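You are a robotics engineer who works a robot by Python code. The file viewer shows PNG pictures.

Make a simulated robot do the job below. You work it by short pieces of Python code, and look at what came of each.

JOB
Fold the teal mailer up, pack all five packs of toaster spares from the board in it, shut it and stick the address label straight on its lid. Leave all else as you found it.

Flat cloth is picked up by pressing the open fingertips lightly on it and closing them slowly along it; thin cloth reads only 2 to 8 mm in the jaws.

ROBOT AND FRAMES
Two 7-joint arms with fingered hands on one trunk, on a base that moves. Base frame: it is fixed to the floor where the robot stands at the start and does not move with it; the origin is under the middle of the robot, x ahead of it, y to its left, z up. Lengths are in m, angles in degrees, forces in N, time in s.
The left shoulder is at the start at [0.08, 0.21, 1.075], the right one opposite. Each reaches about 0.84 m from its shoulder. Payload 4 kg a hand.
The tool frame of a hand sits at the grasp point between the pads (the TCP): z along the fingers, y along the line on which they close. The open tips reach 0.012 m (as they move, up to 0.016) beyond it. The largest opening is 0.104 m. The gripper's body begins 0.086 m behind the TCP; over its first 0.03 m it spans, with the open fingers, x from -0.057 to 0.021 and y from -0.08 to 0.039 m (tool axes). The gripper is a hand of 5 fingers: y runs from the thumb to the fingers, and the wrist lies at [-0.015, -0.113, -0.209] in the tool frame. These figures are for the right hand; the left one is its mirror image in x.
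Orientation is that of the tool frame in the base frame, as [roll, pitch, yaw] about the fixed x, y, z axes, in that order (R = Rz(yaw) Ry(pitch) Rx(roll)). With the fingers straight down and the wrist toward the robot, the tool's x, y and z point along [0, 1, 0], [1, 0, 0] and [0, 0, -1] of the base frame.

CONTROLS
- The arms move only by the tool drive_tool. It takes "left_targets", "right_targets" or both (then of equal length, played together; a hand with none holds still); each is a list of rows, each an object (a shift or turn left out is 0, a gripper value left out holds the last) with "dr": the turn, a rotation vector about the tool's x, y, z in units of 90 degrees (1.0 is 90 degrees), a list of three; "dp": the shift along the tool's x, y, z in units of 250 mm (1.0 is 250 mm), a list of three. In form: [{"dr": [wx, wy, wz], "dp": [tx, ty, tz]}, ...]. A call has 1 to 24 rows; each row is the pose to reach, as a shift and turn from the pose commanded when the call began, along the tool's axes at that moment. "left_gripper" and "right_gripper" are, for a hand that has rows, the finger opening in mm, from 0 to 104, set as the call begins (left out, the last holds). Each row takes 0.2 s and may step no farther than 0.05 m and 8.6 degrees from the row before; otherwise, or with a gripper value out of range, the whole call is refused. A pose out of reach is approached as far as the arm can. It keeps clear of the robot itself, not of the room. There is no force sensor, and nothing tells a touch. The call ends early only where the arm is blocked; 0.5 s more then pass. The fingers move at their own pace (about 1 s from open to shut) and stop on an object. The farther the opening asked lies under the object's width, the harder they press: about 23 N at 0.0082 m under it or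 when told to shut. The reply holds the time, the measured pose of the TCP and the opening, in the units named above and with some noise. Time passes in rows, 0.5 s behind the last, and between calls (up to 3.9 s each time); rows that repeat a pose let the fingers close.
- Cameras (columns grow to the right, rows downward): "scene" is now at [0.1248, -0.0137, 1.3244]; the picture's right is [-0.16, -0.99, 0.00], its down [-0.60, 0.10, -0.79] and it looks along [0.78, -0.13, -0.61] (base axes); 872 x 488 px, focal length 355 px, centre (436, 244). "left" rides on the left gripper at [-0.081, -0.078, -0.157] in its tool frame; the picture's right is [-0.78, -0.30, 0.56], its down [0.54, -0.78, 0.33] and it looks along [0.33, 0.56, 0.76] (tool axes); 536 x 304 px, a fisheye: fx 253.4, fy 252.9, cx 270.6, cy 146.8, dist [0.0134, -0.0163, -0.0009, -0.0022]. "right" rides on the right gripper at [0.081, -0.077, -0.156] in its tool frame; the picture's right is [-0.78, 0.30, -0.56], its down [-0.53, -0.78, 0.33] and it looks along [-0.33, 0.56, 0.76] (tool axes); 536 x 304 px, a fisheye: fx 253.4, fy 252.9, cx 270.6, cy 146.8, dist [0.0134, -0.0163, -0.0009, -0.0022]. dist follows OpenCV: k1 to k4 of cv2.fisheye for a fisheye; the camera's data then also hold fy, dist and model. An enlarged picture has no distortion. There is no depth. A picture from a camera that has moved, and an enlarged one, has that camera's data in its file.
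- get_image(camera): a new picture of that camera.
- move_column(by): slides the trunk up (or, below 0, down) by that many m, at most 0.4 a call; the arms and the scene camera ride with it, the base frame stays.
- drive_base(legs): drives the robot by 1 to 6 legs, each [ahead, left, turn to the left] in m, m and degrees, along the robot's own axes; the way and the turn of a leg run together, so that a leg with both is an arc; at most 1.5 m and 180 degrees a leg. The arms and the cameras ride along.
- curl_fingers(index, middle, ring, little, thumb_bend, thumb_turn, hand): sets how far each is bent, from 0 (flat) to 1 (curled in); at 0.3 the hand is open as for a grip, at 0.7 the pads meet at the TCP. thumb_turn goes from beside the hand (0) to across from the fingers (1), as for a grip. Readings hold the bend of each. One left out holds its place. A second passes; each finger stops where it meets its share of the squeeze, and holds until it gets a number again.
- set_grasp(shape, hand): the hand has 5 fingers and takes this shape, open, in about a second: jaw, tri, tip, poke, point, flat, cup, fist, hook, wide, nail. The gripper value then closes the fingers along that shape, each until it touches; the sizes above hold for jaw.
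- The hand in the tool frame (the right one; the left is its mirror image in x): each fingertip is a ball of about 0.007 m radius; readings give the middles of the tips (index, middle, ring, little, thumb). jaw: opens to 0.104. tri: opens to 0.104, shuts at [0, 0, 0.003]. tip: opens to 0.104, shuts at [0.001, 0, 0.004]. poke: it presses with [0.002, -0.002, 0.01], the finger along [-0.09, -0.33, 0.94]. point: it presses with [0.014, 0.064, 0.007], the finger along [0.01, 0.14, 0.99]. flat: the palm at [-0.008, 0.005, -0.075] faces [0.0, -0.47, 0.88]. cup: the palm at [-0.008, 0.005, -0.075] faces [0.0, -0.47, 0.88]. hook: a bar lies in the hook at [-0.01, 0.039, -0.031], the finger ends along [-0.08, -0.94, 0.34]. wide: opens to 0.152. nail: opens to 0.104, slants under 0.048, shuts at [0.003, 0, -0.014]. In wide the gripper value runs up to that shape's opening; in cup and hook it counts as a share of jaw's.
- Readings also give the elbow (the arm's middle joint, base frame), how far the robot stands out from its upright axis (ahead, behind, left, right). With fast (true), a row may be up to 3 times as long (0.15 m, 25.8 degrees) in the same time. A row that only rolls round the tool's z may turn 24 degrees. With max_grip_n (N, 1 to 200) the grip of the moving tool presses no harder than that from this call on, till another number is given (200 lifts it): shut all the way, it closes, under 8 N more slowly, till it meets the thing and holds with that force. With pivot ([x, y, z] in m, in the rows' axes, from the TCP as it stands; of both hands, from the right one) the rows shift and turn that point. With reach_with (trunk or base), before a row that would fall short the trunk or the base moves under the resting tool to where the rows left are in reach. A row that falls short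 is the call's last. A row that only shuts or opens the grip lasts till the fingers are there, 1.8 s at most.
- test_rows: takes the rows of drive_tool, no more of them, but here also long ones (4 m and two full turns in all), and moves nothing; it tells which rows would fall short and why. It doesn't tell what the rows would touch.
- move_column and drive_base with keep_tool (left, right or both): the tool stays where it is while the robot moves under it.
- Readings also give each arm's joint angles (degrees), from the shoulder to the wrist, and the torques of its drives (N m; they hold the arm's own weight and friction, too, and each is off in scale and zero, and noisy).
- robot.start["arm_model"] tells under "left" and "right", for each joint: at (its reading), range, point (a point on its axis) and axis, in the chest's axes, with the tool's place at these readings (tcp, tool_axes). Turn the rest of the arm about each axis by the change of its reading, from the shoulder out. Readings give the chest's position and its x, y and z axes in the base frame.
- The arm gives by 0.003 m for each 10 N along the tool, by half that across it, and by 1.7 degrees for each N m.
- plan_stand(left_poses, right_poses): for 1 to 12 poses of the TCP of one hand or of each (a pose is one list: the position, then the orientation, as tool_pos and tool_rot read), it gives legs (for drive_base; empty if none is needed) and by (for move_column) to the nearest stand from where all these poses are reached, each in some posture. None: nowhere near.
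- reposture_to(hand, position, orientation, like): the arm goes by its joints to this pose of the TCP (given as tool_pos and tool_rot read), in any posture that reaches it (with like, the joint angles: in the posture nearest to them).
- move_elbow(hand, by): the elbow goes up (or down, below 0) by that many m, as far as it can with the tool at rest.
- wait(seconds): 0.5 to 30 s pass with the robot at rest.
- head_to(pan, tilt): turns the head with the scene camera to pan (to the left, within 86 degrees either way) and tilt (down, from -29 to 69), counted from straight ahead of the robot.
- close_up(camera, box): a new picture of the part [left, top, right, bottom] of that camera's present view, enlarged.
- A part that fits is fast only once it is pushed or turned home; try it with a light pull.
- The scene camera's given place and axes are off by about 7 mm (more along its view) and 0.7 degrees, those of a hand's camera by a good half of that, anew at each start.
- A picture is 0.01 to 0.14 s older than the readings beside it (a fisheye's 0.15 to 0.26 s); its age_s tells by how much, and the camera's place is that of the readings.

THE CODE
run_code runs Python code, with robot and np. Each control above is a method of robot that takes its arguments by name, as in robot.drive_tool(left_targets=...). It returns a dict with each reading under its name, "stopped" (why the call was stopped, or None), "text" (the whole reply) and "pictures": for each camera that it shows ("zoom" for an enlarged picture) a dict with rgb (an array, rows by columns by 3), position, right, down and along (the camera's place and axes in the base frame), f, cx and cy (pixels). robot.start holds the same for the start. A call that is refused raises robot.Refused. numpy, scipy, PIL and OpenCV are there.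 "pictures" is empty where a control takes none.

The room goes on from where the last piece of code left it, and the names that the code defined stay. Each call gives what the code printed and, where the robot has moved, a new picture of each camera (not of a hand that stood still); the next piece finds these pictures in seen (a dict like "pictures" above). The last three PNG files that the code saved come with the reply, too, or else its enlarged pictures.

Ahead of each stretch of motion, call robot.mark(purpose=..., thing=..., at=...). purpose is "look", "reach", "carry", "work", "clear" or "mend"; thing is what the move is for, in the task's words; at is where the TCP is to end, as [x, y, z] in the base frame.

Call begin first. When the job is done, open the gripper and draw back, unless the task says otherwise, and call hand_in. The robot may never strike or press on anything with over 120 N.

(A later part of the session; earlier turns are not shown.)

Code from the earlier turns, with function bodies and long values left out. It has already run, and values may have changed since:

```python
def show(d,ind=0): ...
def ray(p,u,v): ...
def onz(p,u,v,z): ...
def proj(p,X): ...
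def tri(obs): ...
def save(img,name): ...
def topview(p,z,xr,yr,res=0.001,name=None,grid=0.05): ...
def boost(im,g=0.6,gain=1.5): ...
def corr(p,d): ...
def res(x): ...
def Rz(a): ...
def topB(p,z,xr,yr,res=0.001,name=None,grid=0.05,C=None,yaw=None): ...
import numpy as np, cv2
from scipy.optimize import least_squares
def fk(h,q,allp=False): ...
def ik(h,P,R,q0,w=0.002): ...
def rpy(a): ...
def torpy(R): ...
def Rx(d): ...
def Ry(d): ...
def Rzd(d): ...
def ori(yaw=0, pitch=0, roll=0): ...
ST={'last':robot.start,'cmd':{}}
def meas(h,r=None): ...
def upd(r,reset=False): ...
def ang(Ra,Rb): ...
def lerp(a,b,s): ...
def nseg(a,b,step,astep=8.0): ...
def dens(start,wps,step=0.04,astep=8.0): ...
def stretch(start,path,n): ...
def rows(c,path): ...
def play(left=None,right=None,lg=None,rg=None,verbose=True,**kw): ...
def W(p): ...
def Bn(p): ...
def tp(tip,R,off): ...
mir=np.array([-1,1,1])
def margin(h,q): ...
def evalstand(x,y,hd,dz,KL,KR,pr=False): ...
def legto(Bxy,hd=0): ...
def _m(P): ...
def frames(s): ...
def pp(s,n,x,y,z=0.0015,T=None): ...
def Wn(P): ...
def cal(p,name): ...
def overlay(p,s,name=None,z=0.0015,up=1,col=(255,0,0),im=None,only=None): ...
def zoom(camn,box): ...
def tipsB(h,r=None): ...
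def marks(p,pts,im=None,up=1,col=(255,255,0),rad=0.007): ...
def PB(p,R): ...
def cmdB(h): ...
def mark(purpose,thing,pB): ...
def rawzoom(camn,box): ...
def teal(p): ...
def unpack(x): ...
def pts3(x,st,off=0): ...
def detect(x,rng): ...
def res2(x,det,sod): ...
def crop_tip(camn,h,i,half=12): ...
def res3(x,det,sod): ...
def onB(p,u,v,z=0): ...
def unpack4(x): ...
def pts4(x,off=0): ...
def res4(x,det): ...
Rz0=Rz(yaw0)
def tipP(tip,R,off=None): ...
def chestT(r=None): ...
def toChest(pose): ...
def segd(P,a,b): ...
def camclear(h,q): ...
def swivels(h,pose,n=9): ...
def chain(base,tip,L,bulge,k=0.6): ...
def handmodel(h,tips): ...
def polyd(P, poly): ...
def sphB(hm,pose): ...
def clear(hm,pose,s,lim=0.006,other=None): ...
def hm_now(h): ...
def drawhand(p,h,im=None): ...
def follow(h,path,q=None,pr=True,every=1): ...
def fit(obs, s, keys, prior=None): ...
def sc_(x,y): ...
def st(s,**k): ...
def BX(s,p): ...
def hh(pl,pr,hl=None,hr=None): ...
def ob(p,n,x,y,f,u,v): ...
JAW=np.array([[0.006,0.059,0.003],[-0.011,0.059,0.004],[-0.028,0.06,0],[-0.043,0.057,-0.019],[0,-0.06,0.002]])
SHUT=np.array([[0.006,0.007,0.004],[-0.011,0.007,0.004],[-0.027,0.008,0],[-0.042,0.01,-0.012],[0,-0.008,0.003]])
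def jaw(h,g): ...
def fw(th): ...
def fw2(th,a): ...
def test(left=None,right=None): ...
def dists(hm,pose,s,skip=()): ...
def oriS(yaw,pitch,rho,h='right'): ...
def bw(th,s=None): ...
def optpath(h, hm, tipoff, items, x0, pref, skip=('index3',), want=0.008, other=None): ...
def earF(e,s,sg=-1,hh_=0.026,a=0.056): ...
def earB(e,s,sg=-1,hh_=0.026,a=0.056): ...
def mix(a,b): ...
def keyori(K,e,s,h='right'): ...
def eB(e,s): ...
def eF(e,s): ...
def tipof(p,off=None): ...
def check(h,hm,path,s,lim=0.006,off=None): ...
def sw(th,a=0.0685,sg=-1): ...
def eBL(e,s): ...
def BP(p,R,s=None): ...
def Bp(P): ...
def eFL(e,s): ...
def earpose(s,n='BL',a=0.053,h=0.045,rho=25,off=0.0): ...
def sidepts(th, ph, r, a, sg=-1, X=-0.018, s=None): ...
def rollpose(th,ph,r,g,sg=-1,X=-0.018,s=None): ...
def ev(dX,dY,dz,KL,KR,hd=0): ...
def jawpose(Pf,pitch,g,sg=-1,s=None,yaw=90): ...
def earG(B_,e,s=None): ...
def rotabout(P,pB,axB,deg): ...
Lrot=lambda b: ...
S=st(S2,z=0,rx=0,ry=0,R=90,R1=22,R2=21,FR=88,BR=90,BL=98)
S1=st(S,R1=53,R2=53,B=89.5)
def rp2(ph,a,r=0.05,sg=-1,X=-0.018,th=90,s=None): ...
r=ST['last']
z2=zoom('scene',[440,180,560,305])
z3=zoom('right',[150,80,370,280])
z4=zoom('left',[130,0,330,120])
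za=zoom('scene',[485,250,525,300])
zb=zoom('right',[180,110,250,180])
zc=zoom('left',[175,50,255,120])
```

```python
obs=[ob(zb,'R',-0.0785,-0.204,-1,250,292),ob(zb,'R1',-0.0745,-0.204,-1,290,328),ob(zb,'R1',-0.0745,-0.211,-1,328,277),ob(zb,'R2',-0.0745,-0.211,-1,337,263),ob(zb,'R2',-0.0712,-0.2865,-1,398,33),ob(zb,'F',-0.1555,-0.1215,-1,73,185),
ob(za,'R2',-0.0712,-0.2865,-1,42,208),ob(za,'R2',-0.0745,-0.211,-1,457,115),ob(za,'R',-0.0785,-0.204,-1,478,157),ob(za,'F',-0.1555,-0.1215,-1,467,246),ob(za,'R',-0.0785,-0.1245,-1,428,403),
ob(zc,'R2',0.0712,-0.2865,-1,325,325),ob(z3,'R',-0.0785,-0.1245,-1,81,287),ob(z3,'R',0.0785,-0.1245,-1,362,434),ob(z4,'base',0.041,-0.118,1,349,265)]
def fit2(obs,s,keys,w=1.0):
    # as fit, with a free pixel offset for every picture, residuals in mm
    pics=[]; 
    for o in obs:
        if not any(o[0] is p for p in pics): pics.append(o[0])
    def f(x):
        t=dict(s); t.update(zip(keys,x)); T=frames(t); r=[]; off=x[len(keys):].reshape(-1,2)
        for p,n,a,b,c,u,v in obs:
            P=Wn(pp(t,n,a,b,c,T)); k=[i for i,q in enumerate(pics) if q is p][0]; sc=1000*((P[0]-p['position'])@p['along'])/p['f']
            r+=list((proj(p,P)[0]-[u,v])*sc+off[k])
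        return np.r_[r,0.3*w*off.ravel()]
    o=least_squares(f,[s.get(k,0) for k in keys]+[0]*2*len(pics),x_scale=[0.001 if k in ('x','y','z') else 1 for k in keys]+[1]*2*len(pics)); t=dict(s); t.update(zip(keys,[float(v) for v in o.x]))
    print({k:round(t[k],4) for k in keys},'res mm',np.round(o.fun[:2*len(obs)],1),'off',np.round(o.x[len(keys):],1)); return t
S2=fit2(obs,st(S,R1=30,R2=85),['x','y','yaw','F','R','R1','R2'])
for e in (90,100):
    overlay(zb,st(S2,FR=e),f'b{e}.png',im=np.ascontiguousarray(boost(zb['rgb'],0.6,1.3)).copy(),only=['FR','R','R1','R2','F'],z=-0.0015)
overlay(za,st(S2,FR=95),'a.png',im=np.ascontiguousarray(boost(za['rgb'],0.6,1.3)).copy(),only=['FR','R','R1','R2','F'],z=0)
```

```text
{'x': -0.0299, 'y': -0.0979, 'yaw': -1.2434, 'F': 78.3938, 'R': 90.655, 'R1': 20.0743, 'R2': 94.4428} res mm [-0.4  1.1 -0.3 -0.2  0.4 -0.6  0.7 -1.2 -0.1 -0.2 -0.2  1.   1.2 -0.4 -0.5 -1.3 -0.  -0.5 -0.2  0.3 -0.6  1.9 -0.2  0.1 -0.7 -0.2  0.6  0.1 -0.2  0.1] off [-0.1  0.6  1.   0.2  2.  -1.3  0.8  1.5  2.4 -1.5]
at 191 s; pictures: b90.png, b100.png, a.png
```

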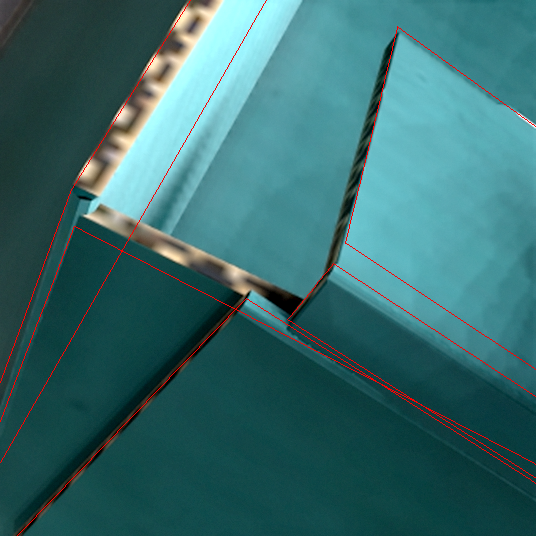

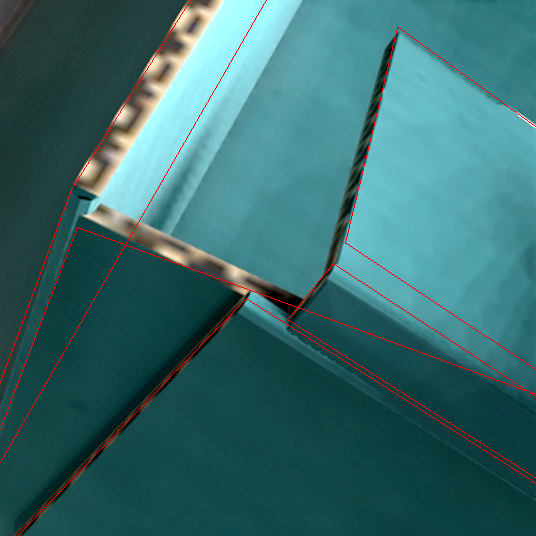

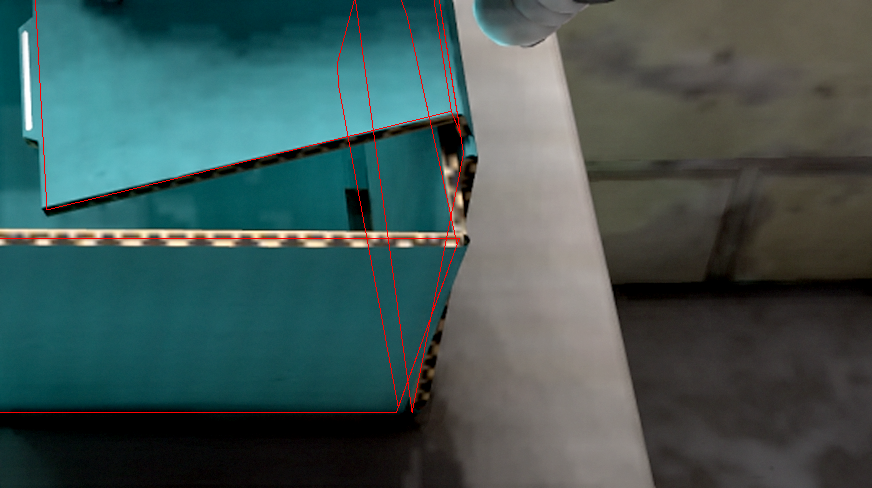

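```python
S=st(S,x=S2['x'],y=-0.099,yaw=-1.3,F=78.4,FR=94,R1=20,R2=90,B=89)
Pq,gq,_=rp2(114,0.03); print(gq,np.round(Bn(Pq[0]),3))
mark('mend','inner panel of the right side of the mailer',Bp(Pq)[0])
pR=dens(ST['cmd']['right'],[Pq],step=0.012)
r=play(right=pR,rg=63,tol=0.03)
print(np.round(r['right_fingertips'],4),r['right_joint torques']); print(tipsB('right').round(4))
z2=zoom('scene',[420,160,560,305]); overlay(z2,S,'a.png',im=np.ascontiguousarray(boost(z2['rgb'])).copy())
zb=zoom('right',[150,80,300,230]); save(boost(zb['rgb'],0.6,1.3),'b.png')
```

```text
61.59755606024979 [-0.05  -0.201  0.055]
right err mm (bench axes) [ 0.5 -1.1  1.8] deg 0.3 gap 0.0652 q [41.1, 58.3, -66.1, 62.0, 119.0, -78.2, -81.9]
[[ 0.0047  0.0379  0.0042]
 [-0.0107  0.0394  0.0041]
 [-0.0267  0.0407 -0.001 ]
 [-0.0436  0.0409 -0.0122]
 [ 0.0003 -0.0409  0.0039]] [-0.35, 12.82, 3.31, 2.76, 0.76, -0.08, 0.2]
[[-0.0536 -0.1674  0.0736]
 [-0.0382 -0.1665  0.0745]
 [-0.0222 -0.1685  0.0795]
 [-0.0054 -0.1747  0.0891]
 [-0.0508 -0.2345  0.0321]]
at 192 s; pictures: scene, right, a.png, b.png
```

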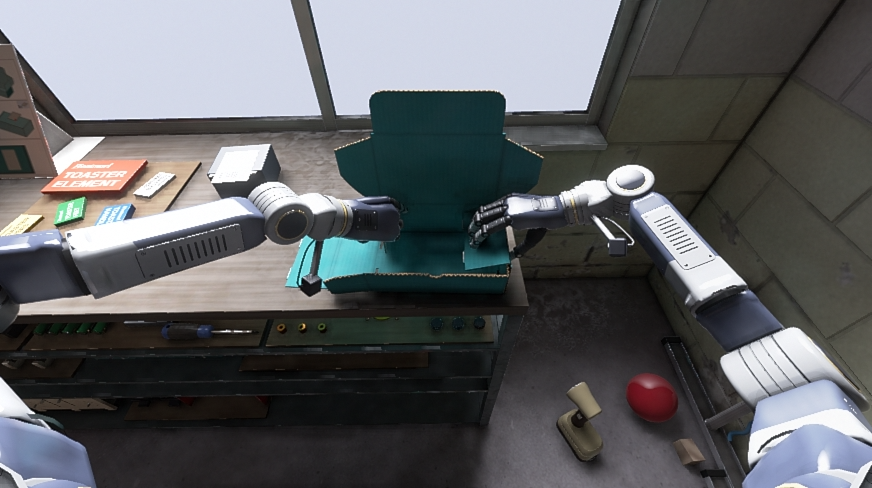

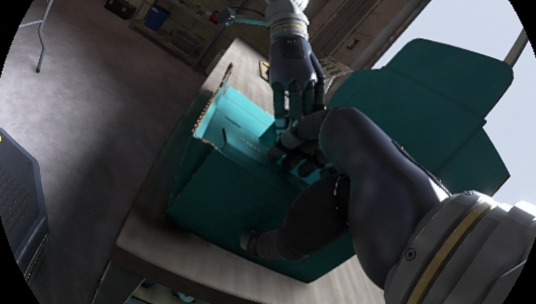

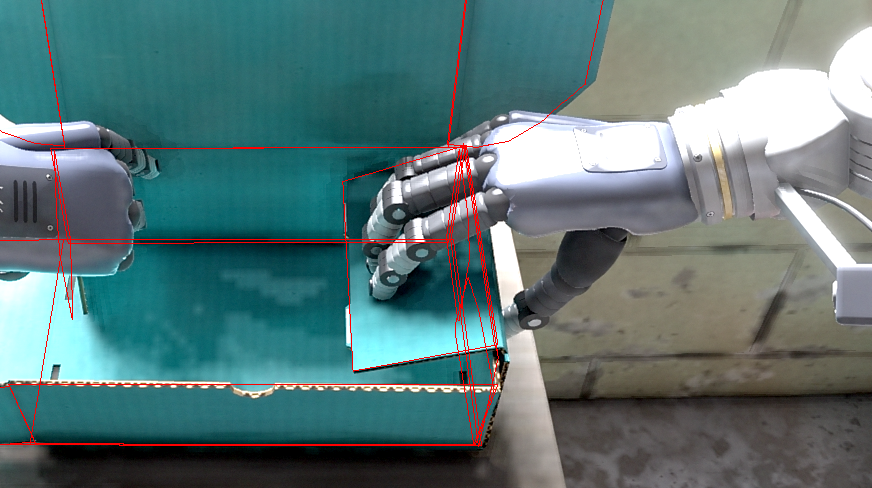

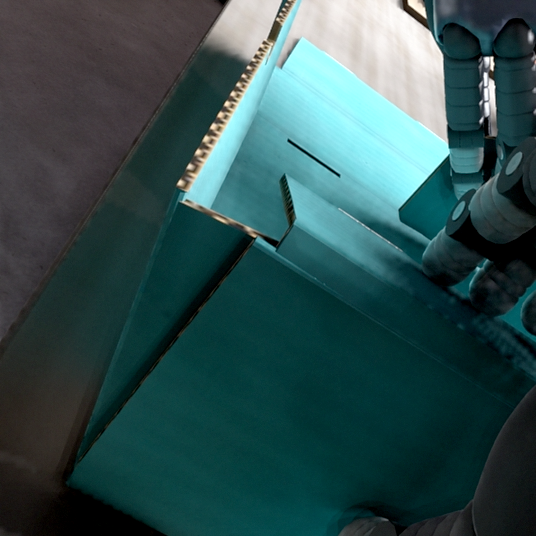

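```python
def wide(h,g):
    # estimate: extend the jaw path
    t=(SHUT+(JAW-SHUT)*g/104).copy(); t[:,2]-=max(0,g-104)/48*0.017
    return handmodel(h,t*(1 if h=='right' else mir))
Kup=PB(*BP([-0.030,0.128,0.135],ori(9,12)))
l1=Lrot(80); l2=(l1[0]-l1[1][:,2]*0.05+Rz0@np.array([0,0.006,0.012]),l1[1])
l3=(W(BX(S,[-0.02,0.125,0.135])),lerp(l1,Kup,0.35)[1])
pK=dens(l1,[l2,l3,Kup],step=0.04)
S1=st(S,B=76,BL=62)
print(len(pK)); check('left',jaw('left',80),pK,S1,0.008,off=False); print(clear(wide('left',152),Kup,S1,0.03))
_=follow('left',pK,every=2); test(left=[Lrot(85),l1]+pK)
```

```text
15
left 0 [-0.002  0.003  0.084] BL:thumb3:0

0 [ 43.  86. -92.  85.  99. -44. -63.] e0 cam0.115 elbow [-0.3   0.33  0.29]
2 [ 47.  84. -85.  93.  90. -49. -49.] e0 cam0.115 elbow [-0.32  0.34  0.28]
4 [ 51.  81. -83. 100.  76. -50. -27.] e0 cam0.116 elbow [-0.33  0.35  0.26]
6 [ 52.  77. -80. 107.  63. -56.  -6.] e0 cam0.116 elbow [-0.34  0.35  0.24]
8 [ 50.  73. -78. 111.  49. -63.  15.] e0 cam0.116 elbow [-0.34  0.34  0.22]
10 [ 47.  73. -78. 112.  39. -72.  35.] e0 cam0.116 elbow [-0.32  0.33  0.22]
12 [ 43.  77. -81. 113.  35. -80.  56.] e0 cam0.116 elbow [-0.31  0.32  0.24]
14 [ 39.  86. -86. 111.  39. -86.  79.] e0 cam0.116 elbow [-0.29  0.31  0.29]
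every row is in reach
left fingertips at the last pose, as now bent (base frame): [[0.642, -0.004, 0.893], [0.63, 0.009, 0.892], [0.62, 0.02, 0.895], [0.641, 0.055, 0.915], [0.628, -0.007, 0.89]]
at 192 s; pictures: scene
```

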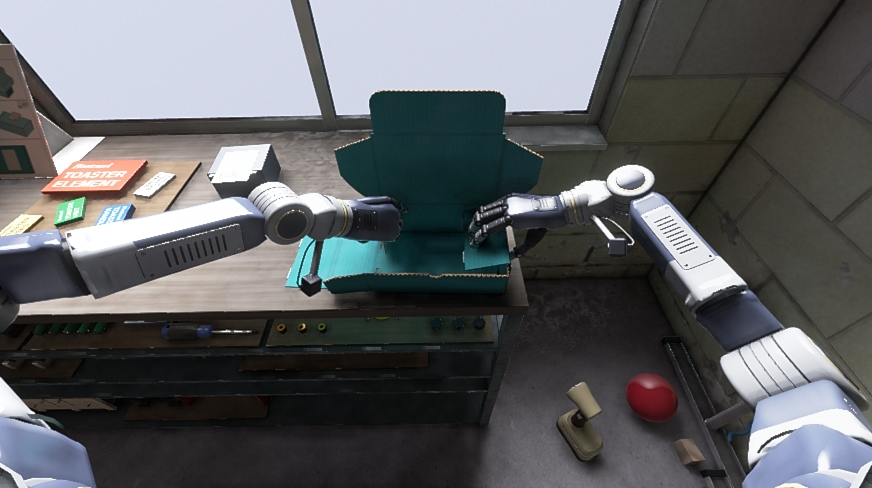

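```python
mark('mend','front wall and back-left ear of the mailer',Bp(Kup)[0])
r=play(left=[Lrot(85),l1])
r=play(left=pK,lg=84)
r=upd(robot.set_grasp(shape='wide',hand='left'))
print(np.round(r['left_fingertips'],4),r['left_finger_gap'],r['left_bend']); print(tipsB('left').round(4))
z1=zoom('scene',[270,150,560,315]); overlay(z1,S1,'a.png',im=np.ascontiguousarray(boost(z1['rgb'])).copy()); save(boost(z1['rgb']),'b.png')
```

```text
left err mm (bench axes) [1.5 0.6 0.5] deg 0.2 gap 0.0 q [40.8, 88.5, -99.8, 82.0, 105.9, -37.0, -67.1]
left err mm (bench axes) [ 1.8 -0.2  1.5] deg 0.4 gap 0.0846 q [39.2, 87.7, -87.3, 111.3, 40.7, -84.7, 80.9]
[[-0.0062  0.0815 -0.0137]
 [ 0.0112  0.0803 -0.0111]
 [ 0.0279  0.0813 -0.0149]
 [ 0.0441  0.072  -0.0307]
 [-0.0005 -0.0835 -0.014 ]] 0.1506 [0.15, 0.18, 0.14, 0.08, 0.0, 1.0]
[[ 0.0221  0.0332  0.1667]
 [ 0.0192  0.0504  0.1639]
 [ 0.0171  0.067   0.1679]
 [ 0.0028  0.0814  0.1815]
 [-0.1388  0.0174  0.1332]]
at 198 s; pictures: scene, right, left, a.png, b.png
```

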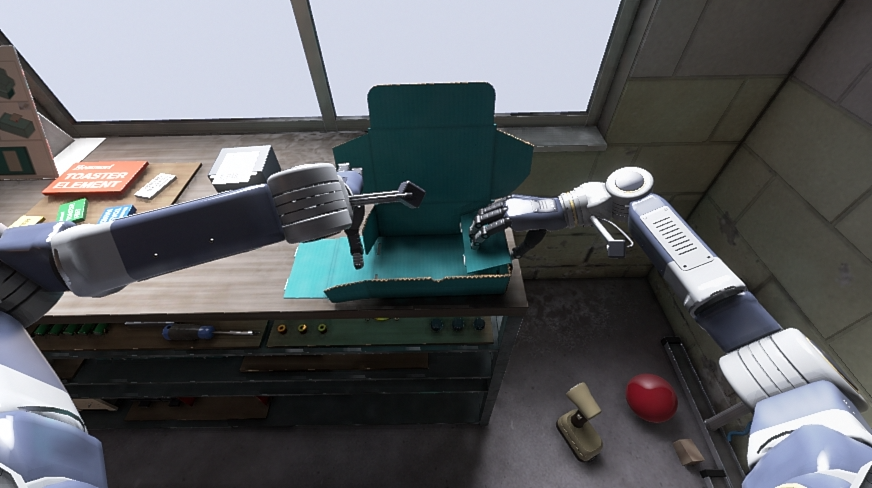

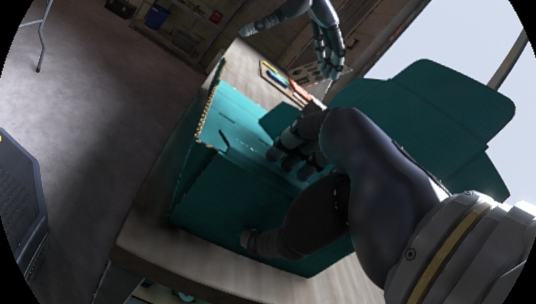

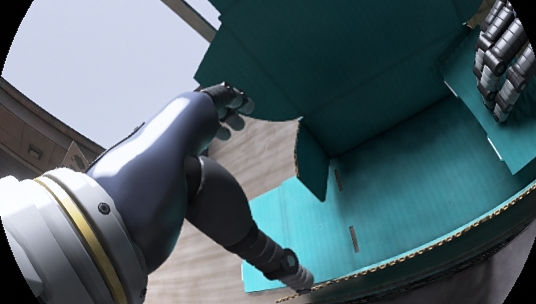

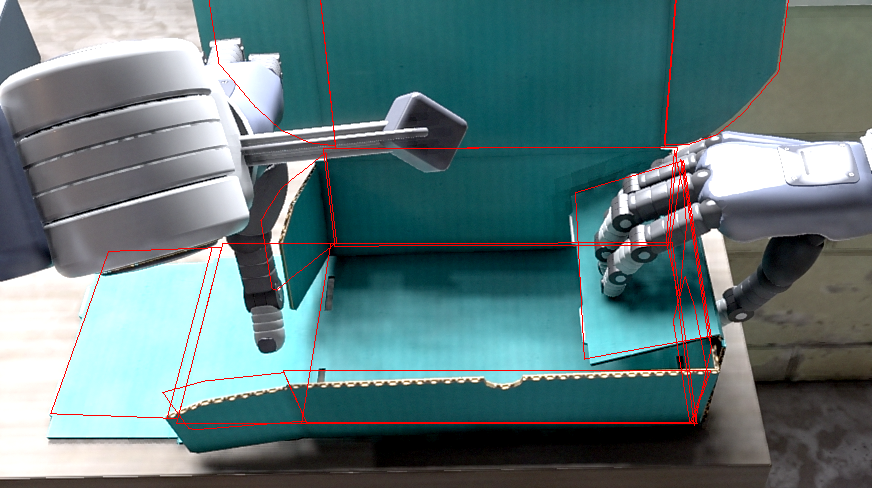

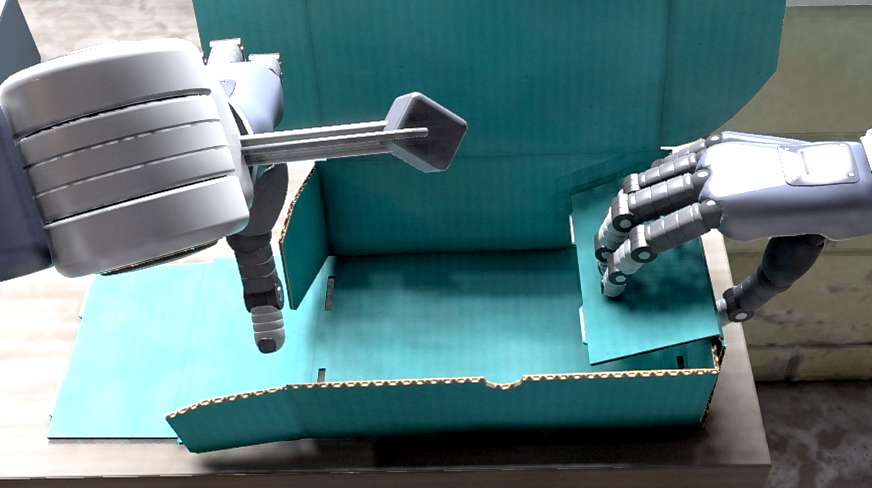

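```python
z4=zoom('left',[230,100,400,300]); save(boost(z4['rgb'],0.6,1.4),'a.png')
z5=zoom('left',[400,20,536,200]); save(boost(z5['rgb'],0.5,1.8),'b.png')
z3=zoom('right',[150,50,350,290]); save(boost(z3['rgb'],0.5,1.8),'c.png')
```

```text
at 198 s; pictures: a.png, b.png, c.png
```

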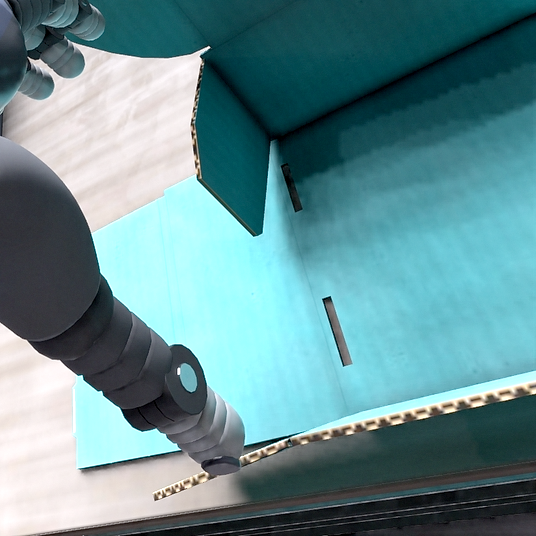

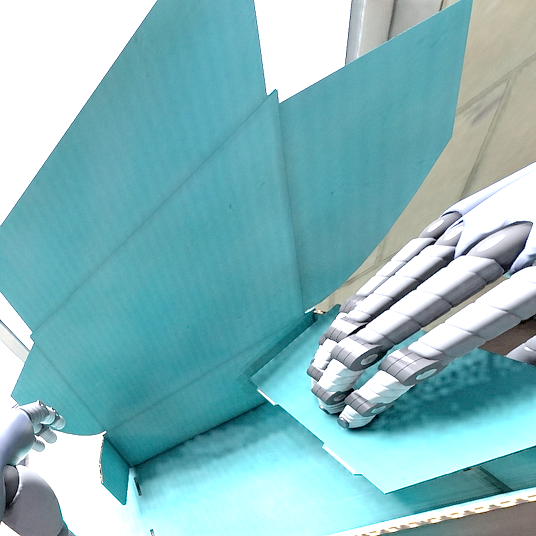

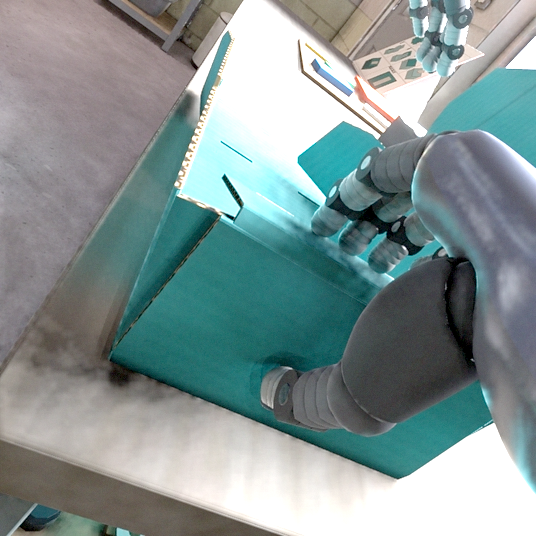

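```python
obs=[ob(z4,'base',0.041,0.118,1,292,188),ob(z4,'base',-0.041,0.118,1,337,331),ob(z4,'BL',0.139,0.1945,0,198,177),ob(z4,'BL',0.083,0.1935,0,258,236),ob(z4,'B',0.158,0.1215,1,204,57),ob(z4,'F',-0.1555,0.1215,0,296,440),ob(z4,'FL',-0.139,0.1945,0,154,497),ob(z4,'L2',-0.0712,0.2865,1,77,466),
ob(z1,'base',0.041,0.118,1,331,293),ob(z1,'BL',0.139,0.1945,0,281,243),ob(z1,'BL',0.083,0.1935,0,292,309),ob(z1,'F',-0.1555,0.1215,0,289,386),ob(z1,'F',-0.1555,-0.1215,0,718,372),ob(z1,'FL',-0.139,0.1945,0,166,418),ob(z1,'L2',-0.0712,0.2865,1,49,437),ob(z1,'R2',-0.0712,-0.2865,-1,590,362),ob(z1,'R',-0.0785,-0.1245,0,702,424),ob(z1,'lid',0.158,-0.113,1,662,148),
ob(z3,'R',-0.0785,-0.1245,-1,110,358),ob(z3,'R',0.0785,-0.1245,-1,397,478),ob(z3,'R',-0.0785,-0.204,-1,222,215),ob(z3,'F',-0.1555,-0.1215,-1,175,187),ob(z3,'R2',-0.0712,-0.2865,-1,224,174),ob(z3,'BL',0.139,0.1945,1,343,121),ob(z3,'BL',0.083,0.1935,1,297,160)]
S2=fit2(obs,st(S,B=77,BL=70),['x','y','yaw','F','B','BL','FL','R','R2'])
for a_,h_ in ((0.0,0.0757),(0.046,0.0717),(0.072,0.060)): print(a_,np.round(pp(S2,'BL',0.0776+h_,0.1202+a_,0),4))
overlay(z4,S2,'a.png',im=np.ascontiguousarray(boost(z4['rgb'],0.6,1.4)).copy(),z=0)
```

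```text
{'x': -0.0346, 'y': -0.0953, 'yaw': 1.1804, 'F': 78.7177, 'B': 78.0608, 'BL': 76.1627, 'FL': -7.3374, 'R': 90.2259, 'R2': 93.1232} res mm [-0.1 -0.6 -0.  -0.6  0.6  1.1 -0.   0.1 -1.6 -0.1 -1.3 -0.1  0.5 -0.1  1.7  0.3 -0.3 -0.6 -0.6 -0.8  0.5  0.7 -0.2  0.3  0.6 -0.3  0.  -0.  -0.  -0.6  0.5
  0.8  0.5 -0.  -1.3  0.6 -1.2 -0.3  1.   0.5 -0.  -0.5 -0.9  0.9  0.4 -0.4  1.  -0.1 -0.2 -0.2] off [3.  0.1 4.5 0.  0.5 1.3]
0.0 [0.0561 0.0268 0.0755]
0.046 [0.0114 0.0369 0.0809]
0.072 [-0.0159  0.0425  0.0746]
at 198 s; pictures: a.png
```

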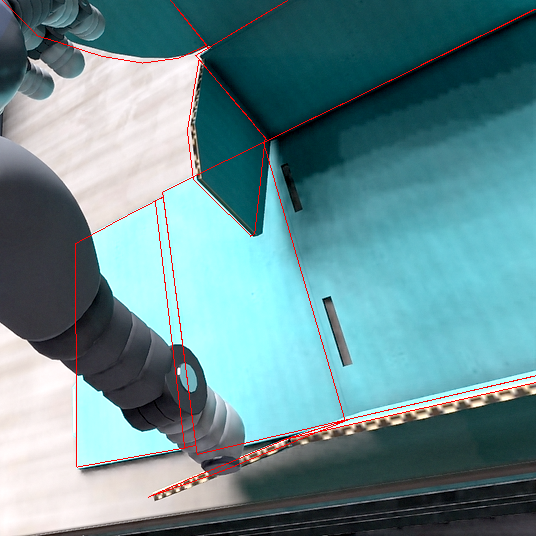

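```python
S=st(S2,y=-0.0985)
Ew=pp(S,'BL',0.0776+0.069,0.1202+0.052,0); print(Ew)
RK=Rzd(S['yaw'])@ori(18,7); Mt=np.array([0.004,0.081,-0.0124])
K0=PB(*tp(Ew+[0,0,0.0035],RK,Mt))
hmW=hm_now('left')
print(np.round(Bn(K0[0]),3),clear(hmW,K0,S,0.012,other=(hm_now('right'),meas('right'))))
print('thumb',Bn(K0[0]+K0[1]@np.array([-0.0005,-0.0835,-0.014])))
Ka=(K0[0]+Rz0@np.array([-0.004,0,0.028]),K0[1])
pK=dens(ST['cmd']['left'],[Ka,(K0[0],K0[1],0.012)],step=0.03); check('left',hmW,pK,S,0.004,off=False)
_=follow('left',pK,every=3)
mark('reach','front wall and back-left ear of the mailer',Bp(K0)[0])
r=play(left=pK)
print(np.round(r['left_fingertips'],4)); print(tipsB('left').round(4))
z4=zoom('left',[170,50,400,304]); save(boost(z4['rgb'],0.6,1.4),'a.png')
z3=zoom('right',[190,20,350,170]); save(boost(z3['rgb'],0.5,1.8),'c.png')
```

```text
[0.0051 0.0349 0.0794]
[-0.068  0.005  0.061] F:thumb3:10 BL:middle3:-3
thumb [-0.1478 -0.023   0.0645]
left 3 [-0.069  0.005  0.07 ] BL:middle3:3
left 4 [-0.068  0.005  0.061] BL:middle3:-3
0 [ 34.  90. -93. 109.  42. -87.  91.] e0 cam0.116 elbow [-0.27  0.29  0.31]
3 [  28.   91. -102.  105.   44.  -86.  103.] e0 cam0.116 elbow [-0.25  0.27  0.32]
4 [  28.   90. -103.  105.   43.  -86.  104.] e0 cam0.116 elbow [-0.25  0.26  0.32]
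left err mm (bench axes) [1.8 0.1 5.5] deg 0.6 gap 0.1521 q [28.8, 81.0, -93.8, 104.3, 37.0, -92.8, 94.8]
[[-0.0063  0.0819 -0.0153]
 [ 0.0107  0.0843 -0.014 ]
 [ 0.0275  0.0841 -0.0174]
 [ 0.0463  0.078  -0.0382]
 [ 0.0006 -0.0842 -0.016 ]]
[[ 0.0111  0.0255  0.0905]
 [ 0.0079  0.0424  0.0896]
 [ 0.0019  0.058   0.093 ]
 [-0.0122  0.073   0.113 ]
 [-0.1472 -0.0221  0.0727]]
at 199 s; pictures: scene, left, a.png, c.png
```

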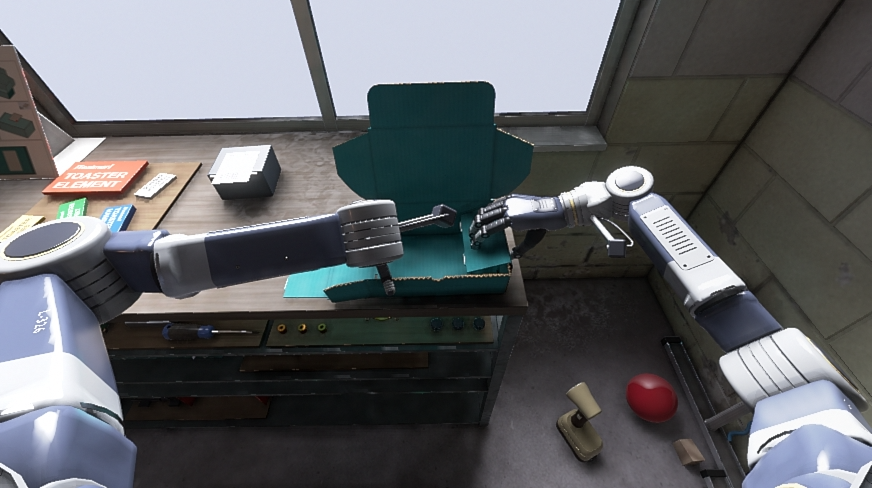

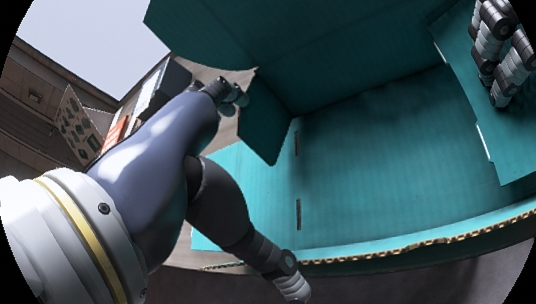

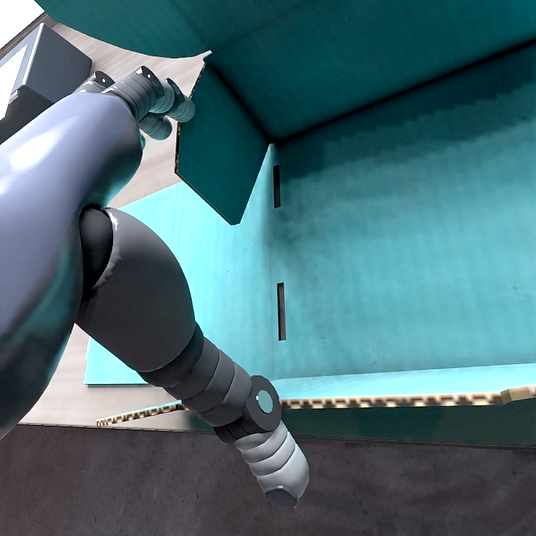

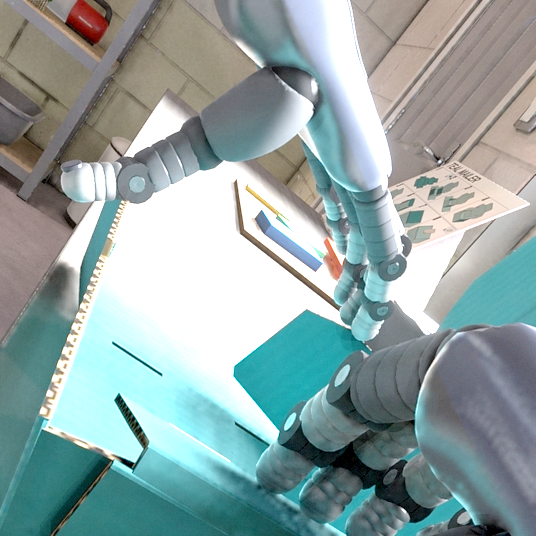

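```python
pL_,RL_=meas('left')
def triB(*o):
    A=np.zeros((3,3)); b=np.zeros(3); ds=[]
    for p,u,v in o:
        d=ray(p,u,v); d=np.array(d[1] if isinstance(d,tuple) else d); d=d/np.linalg.norm(d); M=np.eye(3)-np.outer(d,d); A+=M; b+=M@p['position']; ds.append((M,p['position']))
    X=np.linalg.solve(A,b); return Bn(X),[round(float(np.linalg.norm(M@(X-c))*1000),1) for M,c in ds]
for n,o in {'IP pin':((z4,265,402),(z3,137,186)),'tip':((z4,281,484),(z3,80,182)),'MCP':((z4,168,358),(z3,213,138)),'index tip':((z4,181,107),(z3,364,329))}.items():
    X,e=triB(*o); print(n,np.round(X,4),e,'tool',np.round(RL_.T@(W(X)-pL_),4))
print(ST['last']['left_joint torques'])
obs=[ob(z4,'base',0.041,0.118,1,277,187),ob(z4,'base',-0.041,0.118,1,281,311),ob(z4,'BL',0.139,0.1945,0,177,174),ob(z4,'BL',0.083,0.1935,0,235,224),ob(z4,'B',0.158,0.1215,1,204,59),ob(z4,'FL',-0.139,0.1945,0,98,424),ob(z4,'L2',-0.0712,0.2865,1,85,384),
ob(z3,'F',-0.1555,-0.1215,0,46,417),ob(z3,'BL',0.139,0.1945,1,307,309),ob(z3,'BL',0.083,0.1935,1,234,371),ob(z3,'base',-0.041,0.118,1,137,358),ob(z3,'R',-0.0785,-0.204,-1,113,460)]
S3=fit2(obs,S,['x','y','yaw','F','B','BL'])
```

```text
IP pin [-0.1293 -0.0234  0.0837] [0.0, 0.0] tool [-0.0065 -0.0666 -0.0251]
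tip [-0.1504 -0.0207  0.0698] [1.5, 1.5] tool [ 0.003  -0.0871 -0.0134]
MCP [-0.1173 -0.0114  0.1174] [2.6, 2.6] tool [ 0.001  -0.0476 -0.0568]
index tip [0.0115 0.0268 0.0875] [0.8, 0.8] tool [-0.0052  0.0824 -0.0122]
[1.41, 9.11, 2.84, 1.25, -0.78, -0.17, 0.18]
{'x': -0.0348, 'y': -0.098, 'yaw': 1.1937, 'F': 79.1499, 'B': 78.0543, 'BL': 75.7855} res mm [ 0.3 -0.6  0.7  0.3 -0.5 -0.8  0.1  1.  -0.5  0.1 -0.2  0.3  0.1 -0.3 -0.1  0.8  0.3  0.4 -0.9  0.2  0.5 -0.3  0.3 -1.1] off [ 0.9  1.  -0.8  0.2]
at 199 s; pictures: none, as the robot has not moved
```

```python
S=st(S,x=S3['x'],y=S3['y'],yaw=S3['yaw'],F=S3['F'])
K1=PB(*tp(Ew+[-0.001,0.001,0.003],Rzd(S['yaw'])@ori(18,4),Mt))
mark('work','front and back walls of the mailer',Bp(K1)[0])
r=play(left=[K1,K1],lg=134)
print(np.round(r['left_fingertips'],4)); print(tipsB('left').round(4)); print(r['left_joint torques'])
z4=zoom('left',[170,50,400,304]); save(boost(z4['rgb'],0.6,1.4),'a.png')
z3=zoom('right',[190,20,350,170]); save(boost(z3['rgb'],0.5,1.8),'c.png')
```

```text
left err mm (bench axes) [ 2.1 -0.1  3.7] deg 0.8 gap 0.1442 q [29.5, 81.1, -92.6, 104.0, 39.0, -92.5, 93.6]
[[-0.0058  0.0753 -0.0096]
 [ 0.0116  0.0753 -0.0075]
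 [ 0.0286  0.0758 -0.0102]
 [ 0.0441  0.0704 -0.0303]
 [-0.0004 -0.0774 -0.0099]]
[[ 0.004   0.0249  0.0839]
 [-0.0015  0.0414  0.0817]
 [-0.0069  0.0575  0.0843]
 [-0.0187  0.07    0.1038]
 [-0.1414 -0.0202  0.0716]]
[0.97, 8.6, 2.76, 1.35, -0.22, -0.16, 0.11]
at 201 s; pictures: scene, left, a.png, c.png
```

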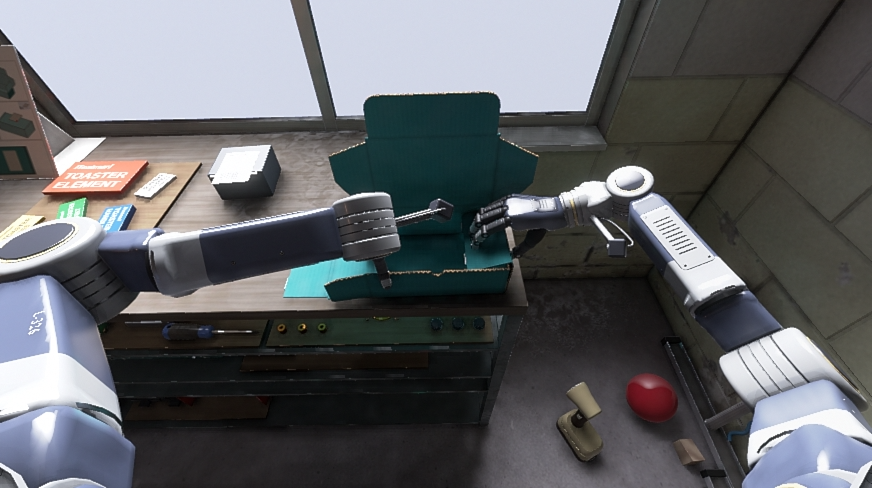

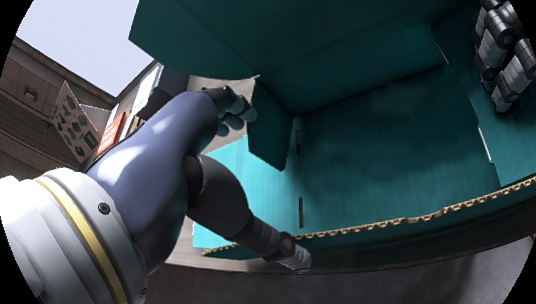

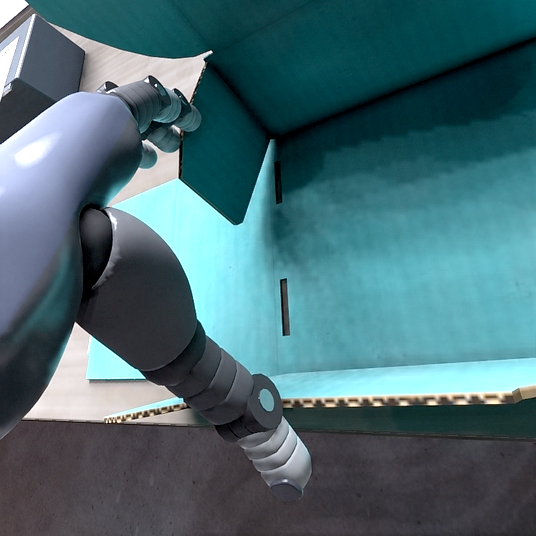

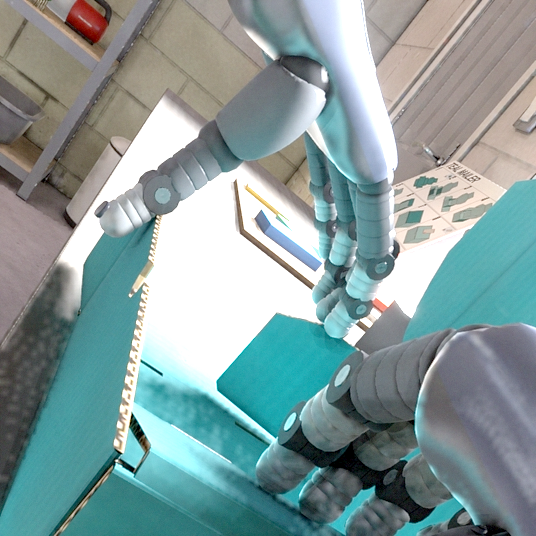

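```python
z1=zoom('scene',[310,70,570,315]); save(boost(z1['rgb']),'a.png')
z4=zoom('left',[170,50,400,304]); save(boost(z4['rgb'],0.6,1.4),'b.png')
z3=zoom('right',[150,50,350,290]); save(boost(z3['rgb'],0.5,1.8),'c.png')
```

```text
at 201 s; pictures: a.png, b.png, c.png
```

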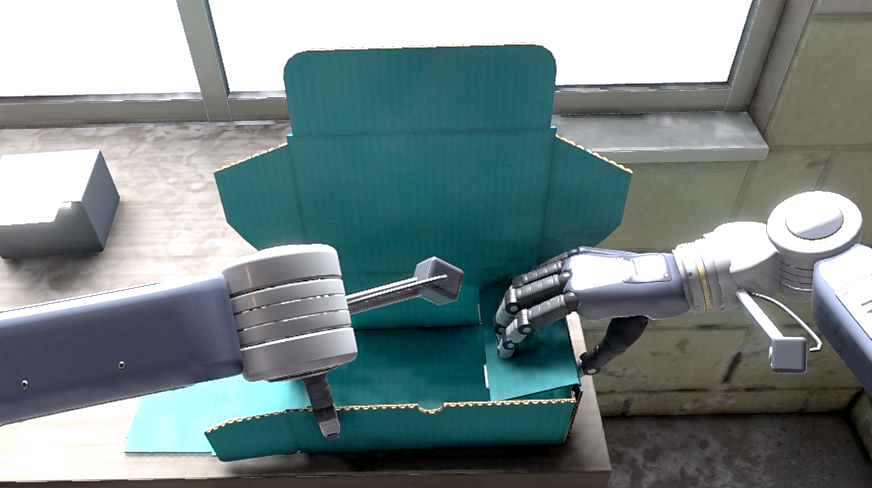

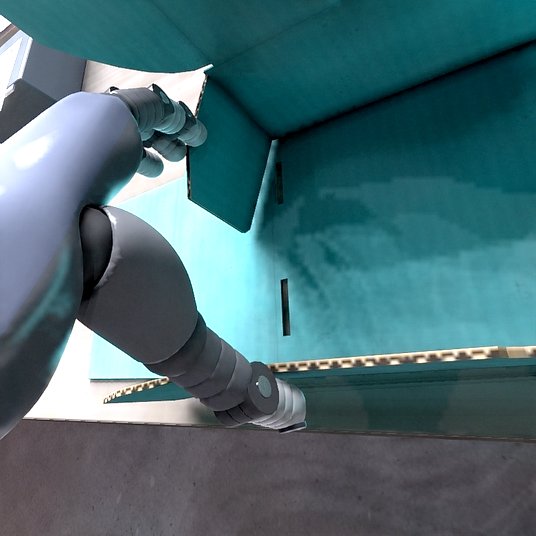

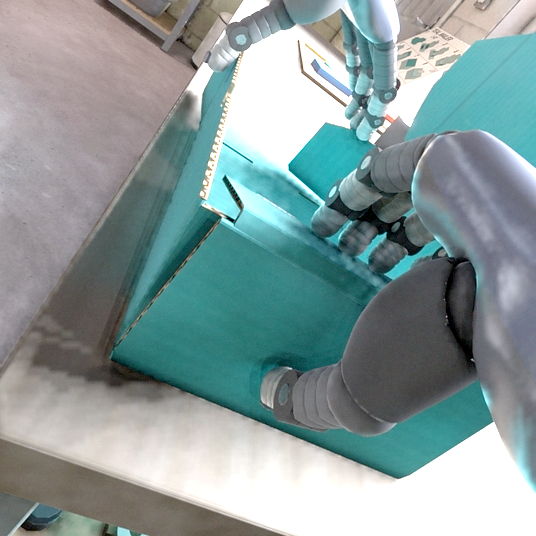

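```python
r=robot.get_image(camera='scene'); print(r['text'][:700]); upd(r)
z1=zoom('scene',[310,70,570,315]); save(boost(z1['rgb']),'a.png')
z4=zoom('left',[170,50,400,304]); save(boost(z4['rgb'],0.6,1.4),'b.png')
z3=zoom('right',[150,50,350,290]); save(boost(z3['rgb'],0.5,1.8),'c.png')
```

```text
taken
at 201 s; pictures: a.png, b.png, c.png
```

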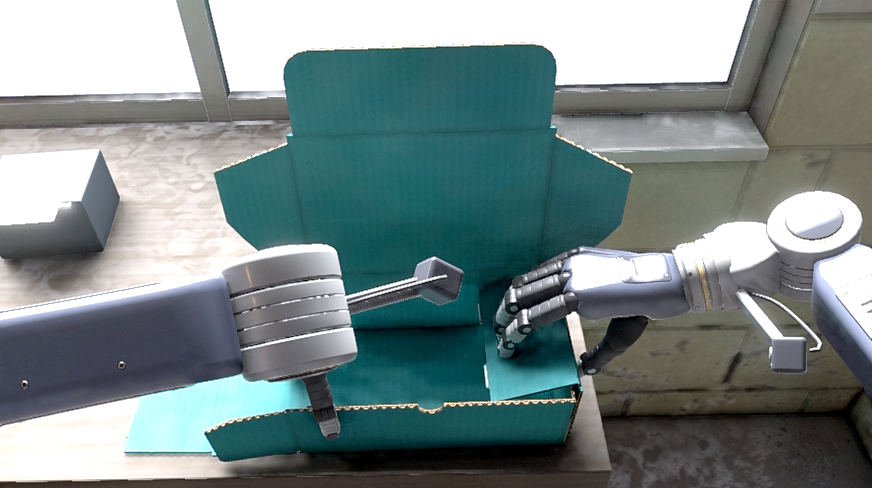

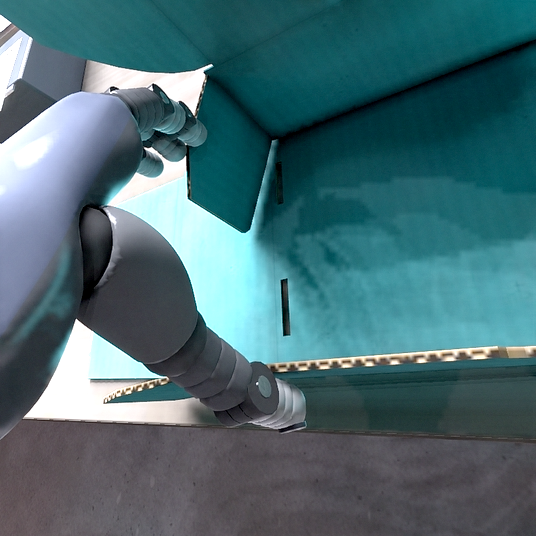

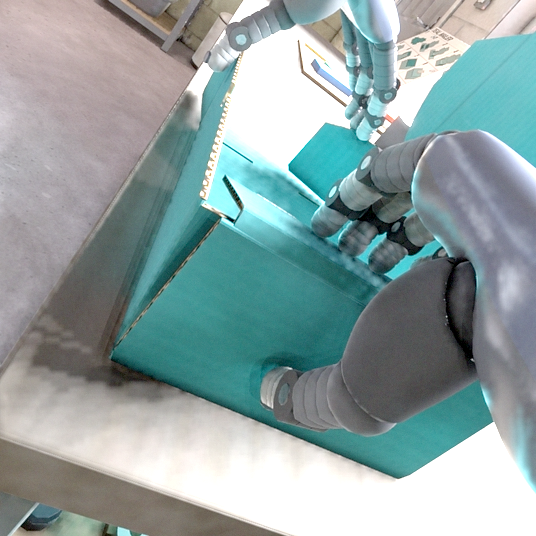

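```python
obs=[ob(z4,'base',-0.041,0.118,1,286,307),ob(z4,'BL',0.139,0.1945,0,189,199),ob(z4,'BL',0.083,0.1935,0,245,232),ob(z4,'B',0.158,0.1215,1,206,74),ob(z4,'FL',-0.139,0.1945,0,105,401),ob(z4,'L2',-0.0712,0.2865,1,90,379),
ob(z1,'F',-0.1555,0.1215,0,287,412),ob(z1,'F',-0.1555,-0.1215,0,577,401),ob(z1,'FL',-0.139,0.1945,0,205,433),ob(z1,'L2',-0.0712,0.2865,1,125,452),ob(z1,'R2',-0.0712,-0.2865,-1,491,400),ob(z1,'R',-0.0785,-0.1245,0,566,443),ob(z1,'lid',0.308,0.113,1,287,136),ob(z1,'lid',0.308,-0.113,1,557,128),
ob(z3,'R',-0.0785,-0.1245,-1,110,358),ob(z3,'R',0.0785,-0.1245,-1,397,478),ob(z3,'R',-0.0785,-0.204,-1,222,217),ob(z3,'F',-0.1555,-0.1215,-1,200,195),ob(z3,'R2',-0.0712,-0.2865,-1,224,176),ob(z3,'BL',0.139,0.1945,1,325,122),ob(z3,'BL',0.083,0.1935,1,288,166)]
S3=fit2(obs,st(S,F=85,B=86),['x','y','yaw','F','B','BL','R','R2','lid'])
```

```text
{'x': -0.0351, 'y': -0.0968, 'yaw': 1.2644, 'F': 84.4941, 'B': 88.6654, 'BL': 71.7988, 'R': 89.1888, 'R2': 93.8673, 'lid': -1.5347} res mm [ 0.5 -0.3 -0.3 -0.3 -0.2 -0.3 -0.3 -0.6  0.5  2.7 -0.4 -1.1  0.4 -1.6 -1.2 -1.2 -0.2 -0.3  0.1  0.2  1.   1.9 -0.1  0.4  0.9  0.6 -1.2 -0.  -0.5 -0.7  1.
 -0.2  0.4 -0.6 -1.   1.3  0.9 -1.   0.   0.  -0.9  1.1] off [ 2.1 -0.8  3.2 -0.3 -0.2  1.1]
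at 201 s; pictures: none, as the robot has not moved
```

```python
src=open('lib5.py').read().replace("for h in (bad or P): ST['cmd'][h]=meas(h)","for h in ((bad or P) if 'short' in r['text'] else ()): ST['cmd'][h]=meas(h)")
open('lib5.py','w').write(src); exec(src)
S=st(S,x=-0.0351,y=-0.098,yaw=1.25,F=86,B=89,BL=72)
K2=(K1[0]+Rz0@np.array([0.0025,0.0008,0.001]),K1[1])
r=play(left=[K2,K2],lg=129)
mark('work','inner panel of the right side of the mailer',Bp(rp2(165,0.03)[0])[0])
pR=dens(ST['cmd']['right'],[rp2(ph,0.03)[0] for ph in (122,130)],step=0.03)
r=play(right=pR,rg=52,tol=0.009)
print(np.round(r['right_fingertips'],4),r['right_joint torques'])
z3=zoom('right',[150,50,350,290]); save(boost(z3['rgb'],0.5,1.8),'c.png')
z1=zoom('scene',[360,170,570,315]); save(boost(z1['rgb']),'a.png')
```

```text
left err mm (bench axes) [1.  0.4 2.7] deg 1.2 gap 0.1289 q [29.5, 81.2, -92.6, 103.9, 38.6, -92.5, 93.6]
right err mm (bench axes) [-0.9 -2.3  0.1] deg 0.2 gap 0.0469 q [39.3, 62.2, -68.6, 62.5, 114.4, -78.8, -79.0]
[[ 0.0054  0.03    0.0046]
 [-0.0108  0.0305  0.0036]
 [-0.0269  0.0328 -0.0001]
 [-0.0431  0.0284 -0.013 ]
 [-0.0002 -0.0312  0.0028]] [-0.56, 12.59, 3.9, 3.43, 1.28, 0.03, 0.11]
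at 203 s; pictures: scene, right, c.png, a.png
```

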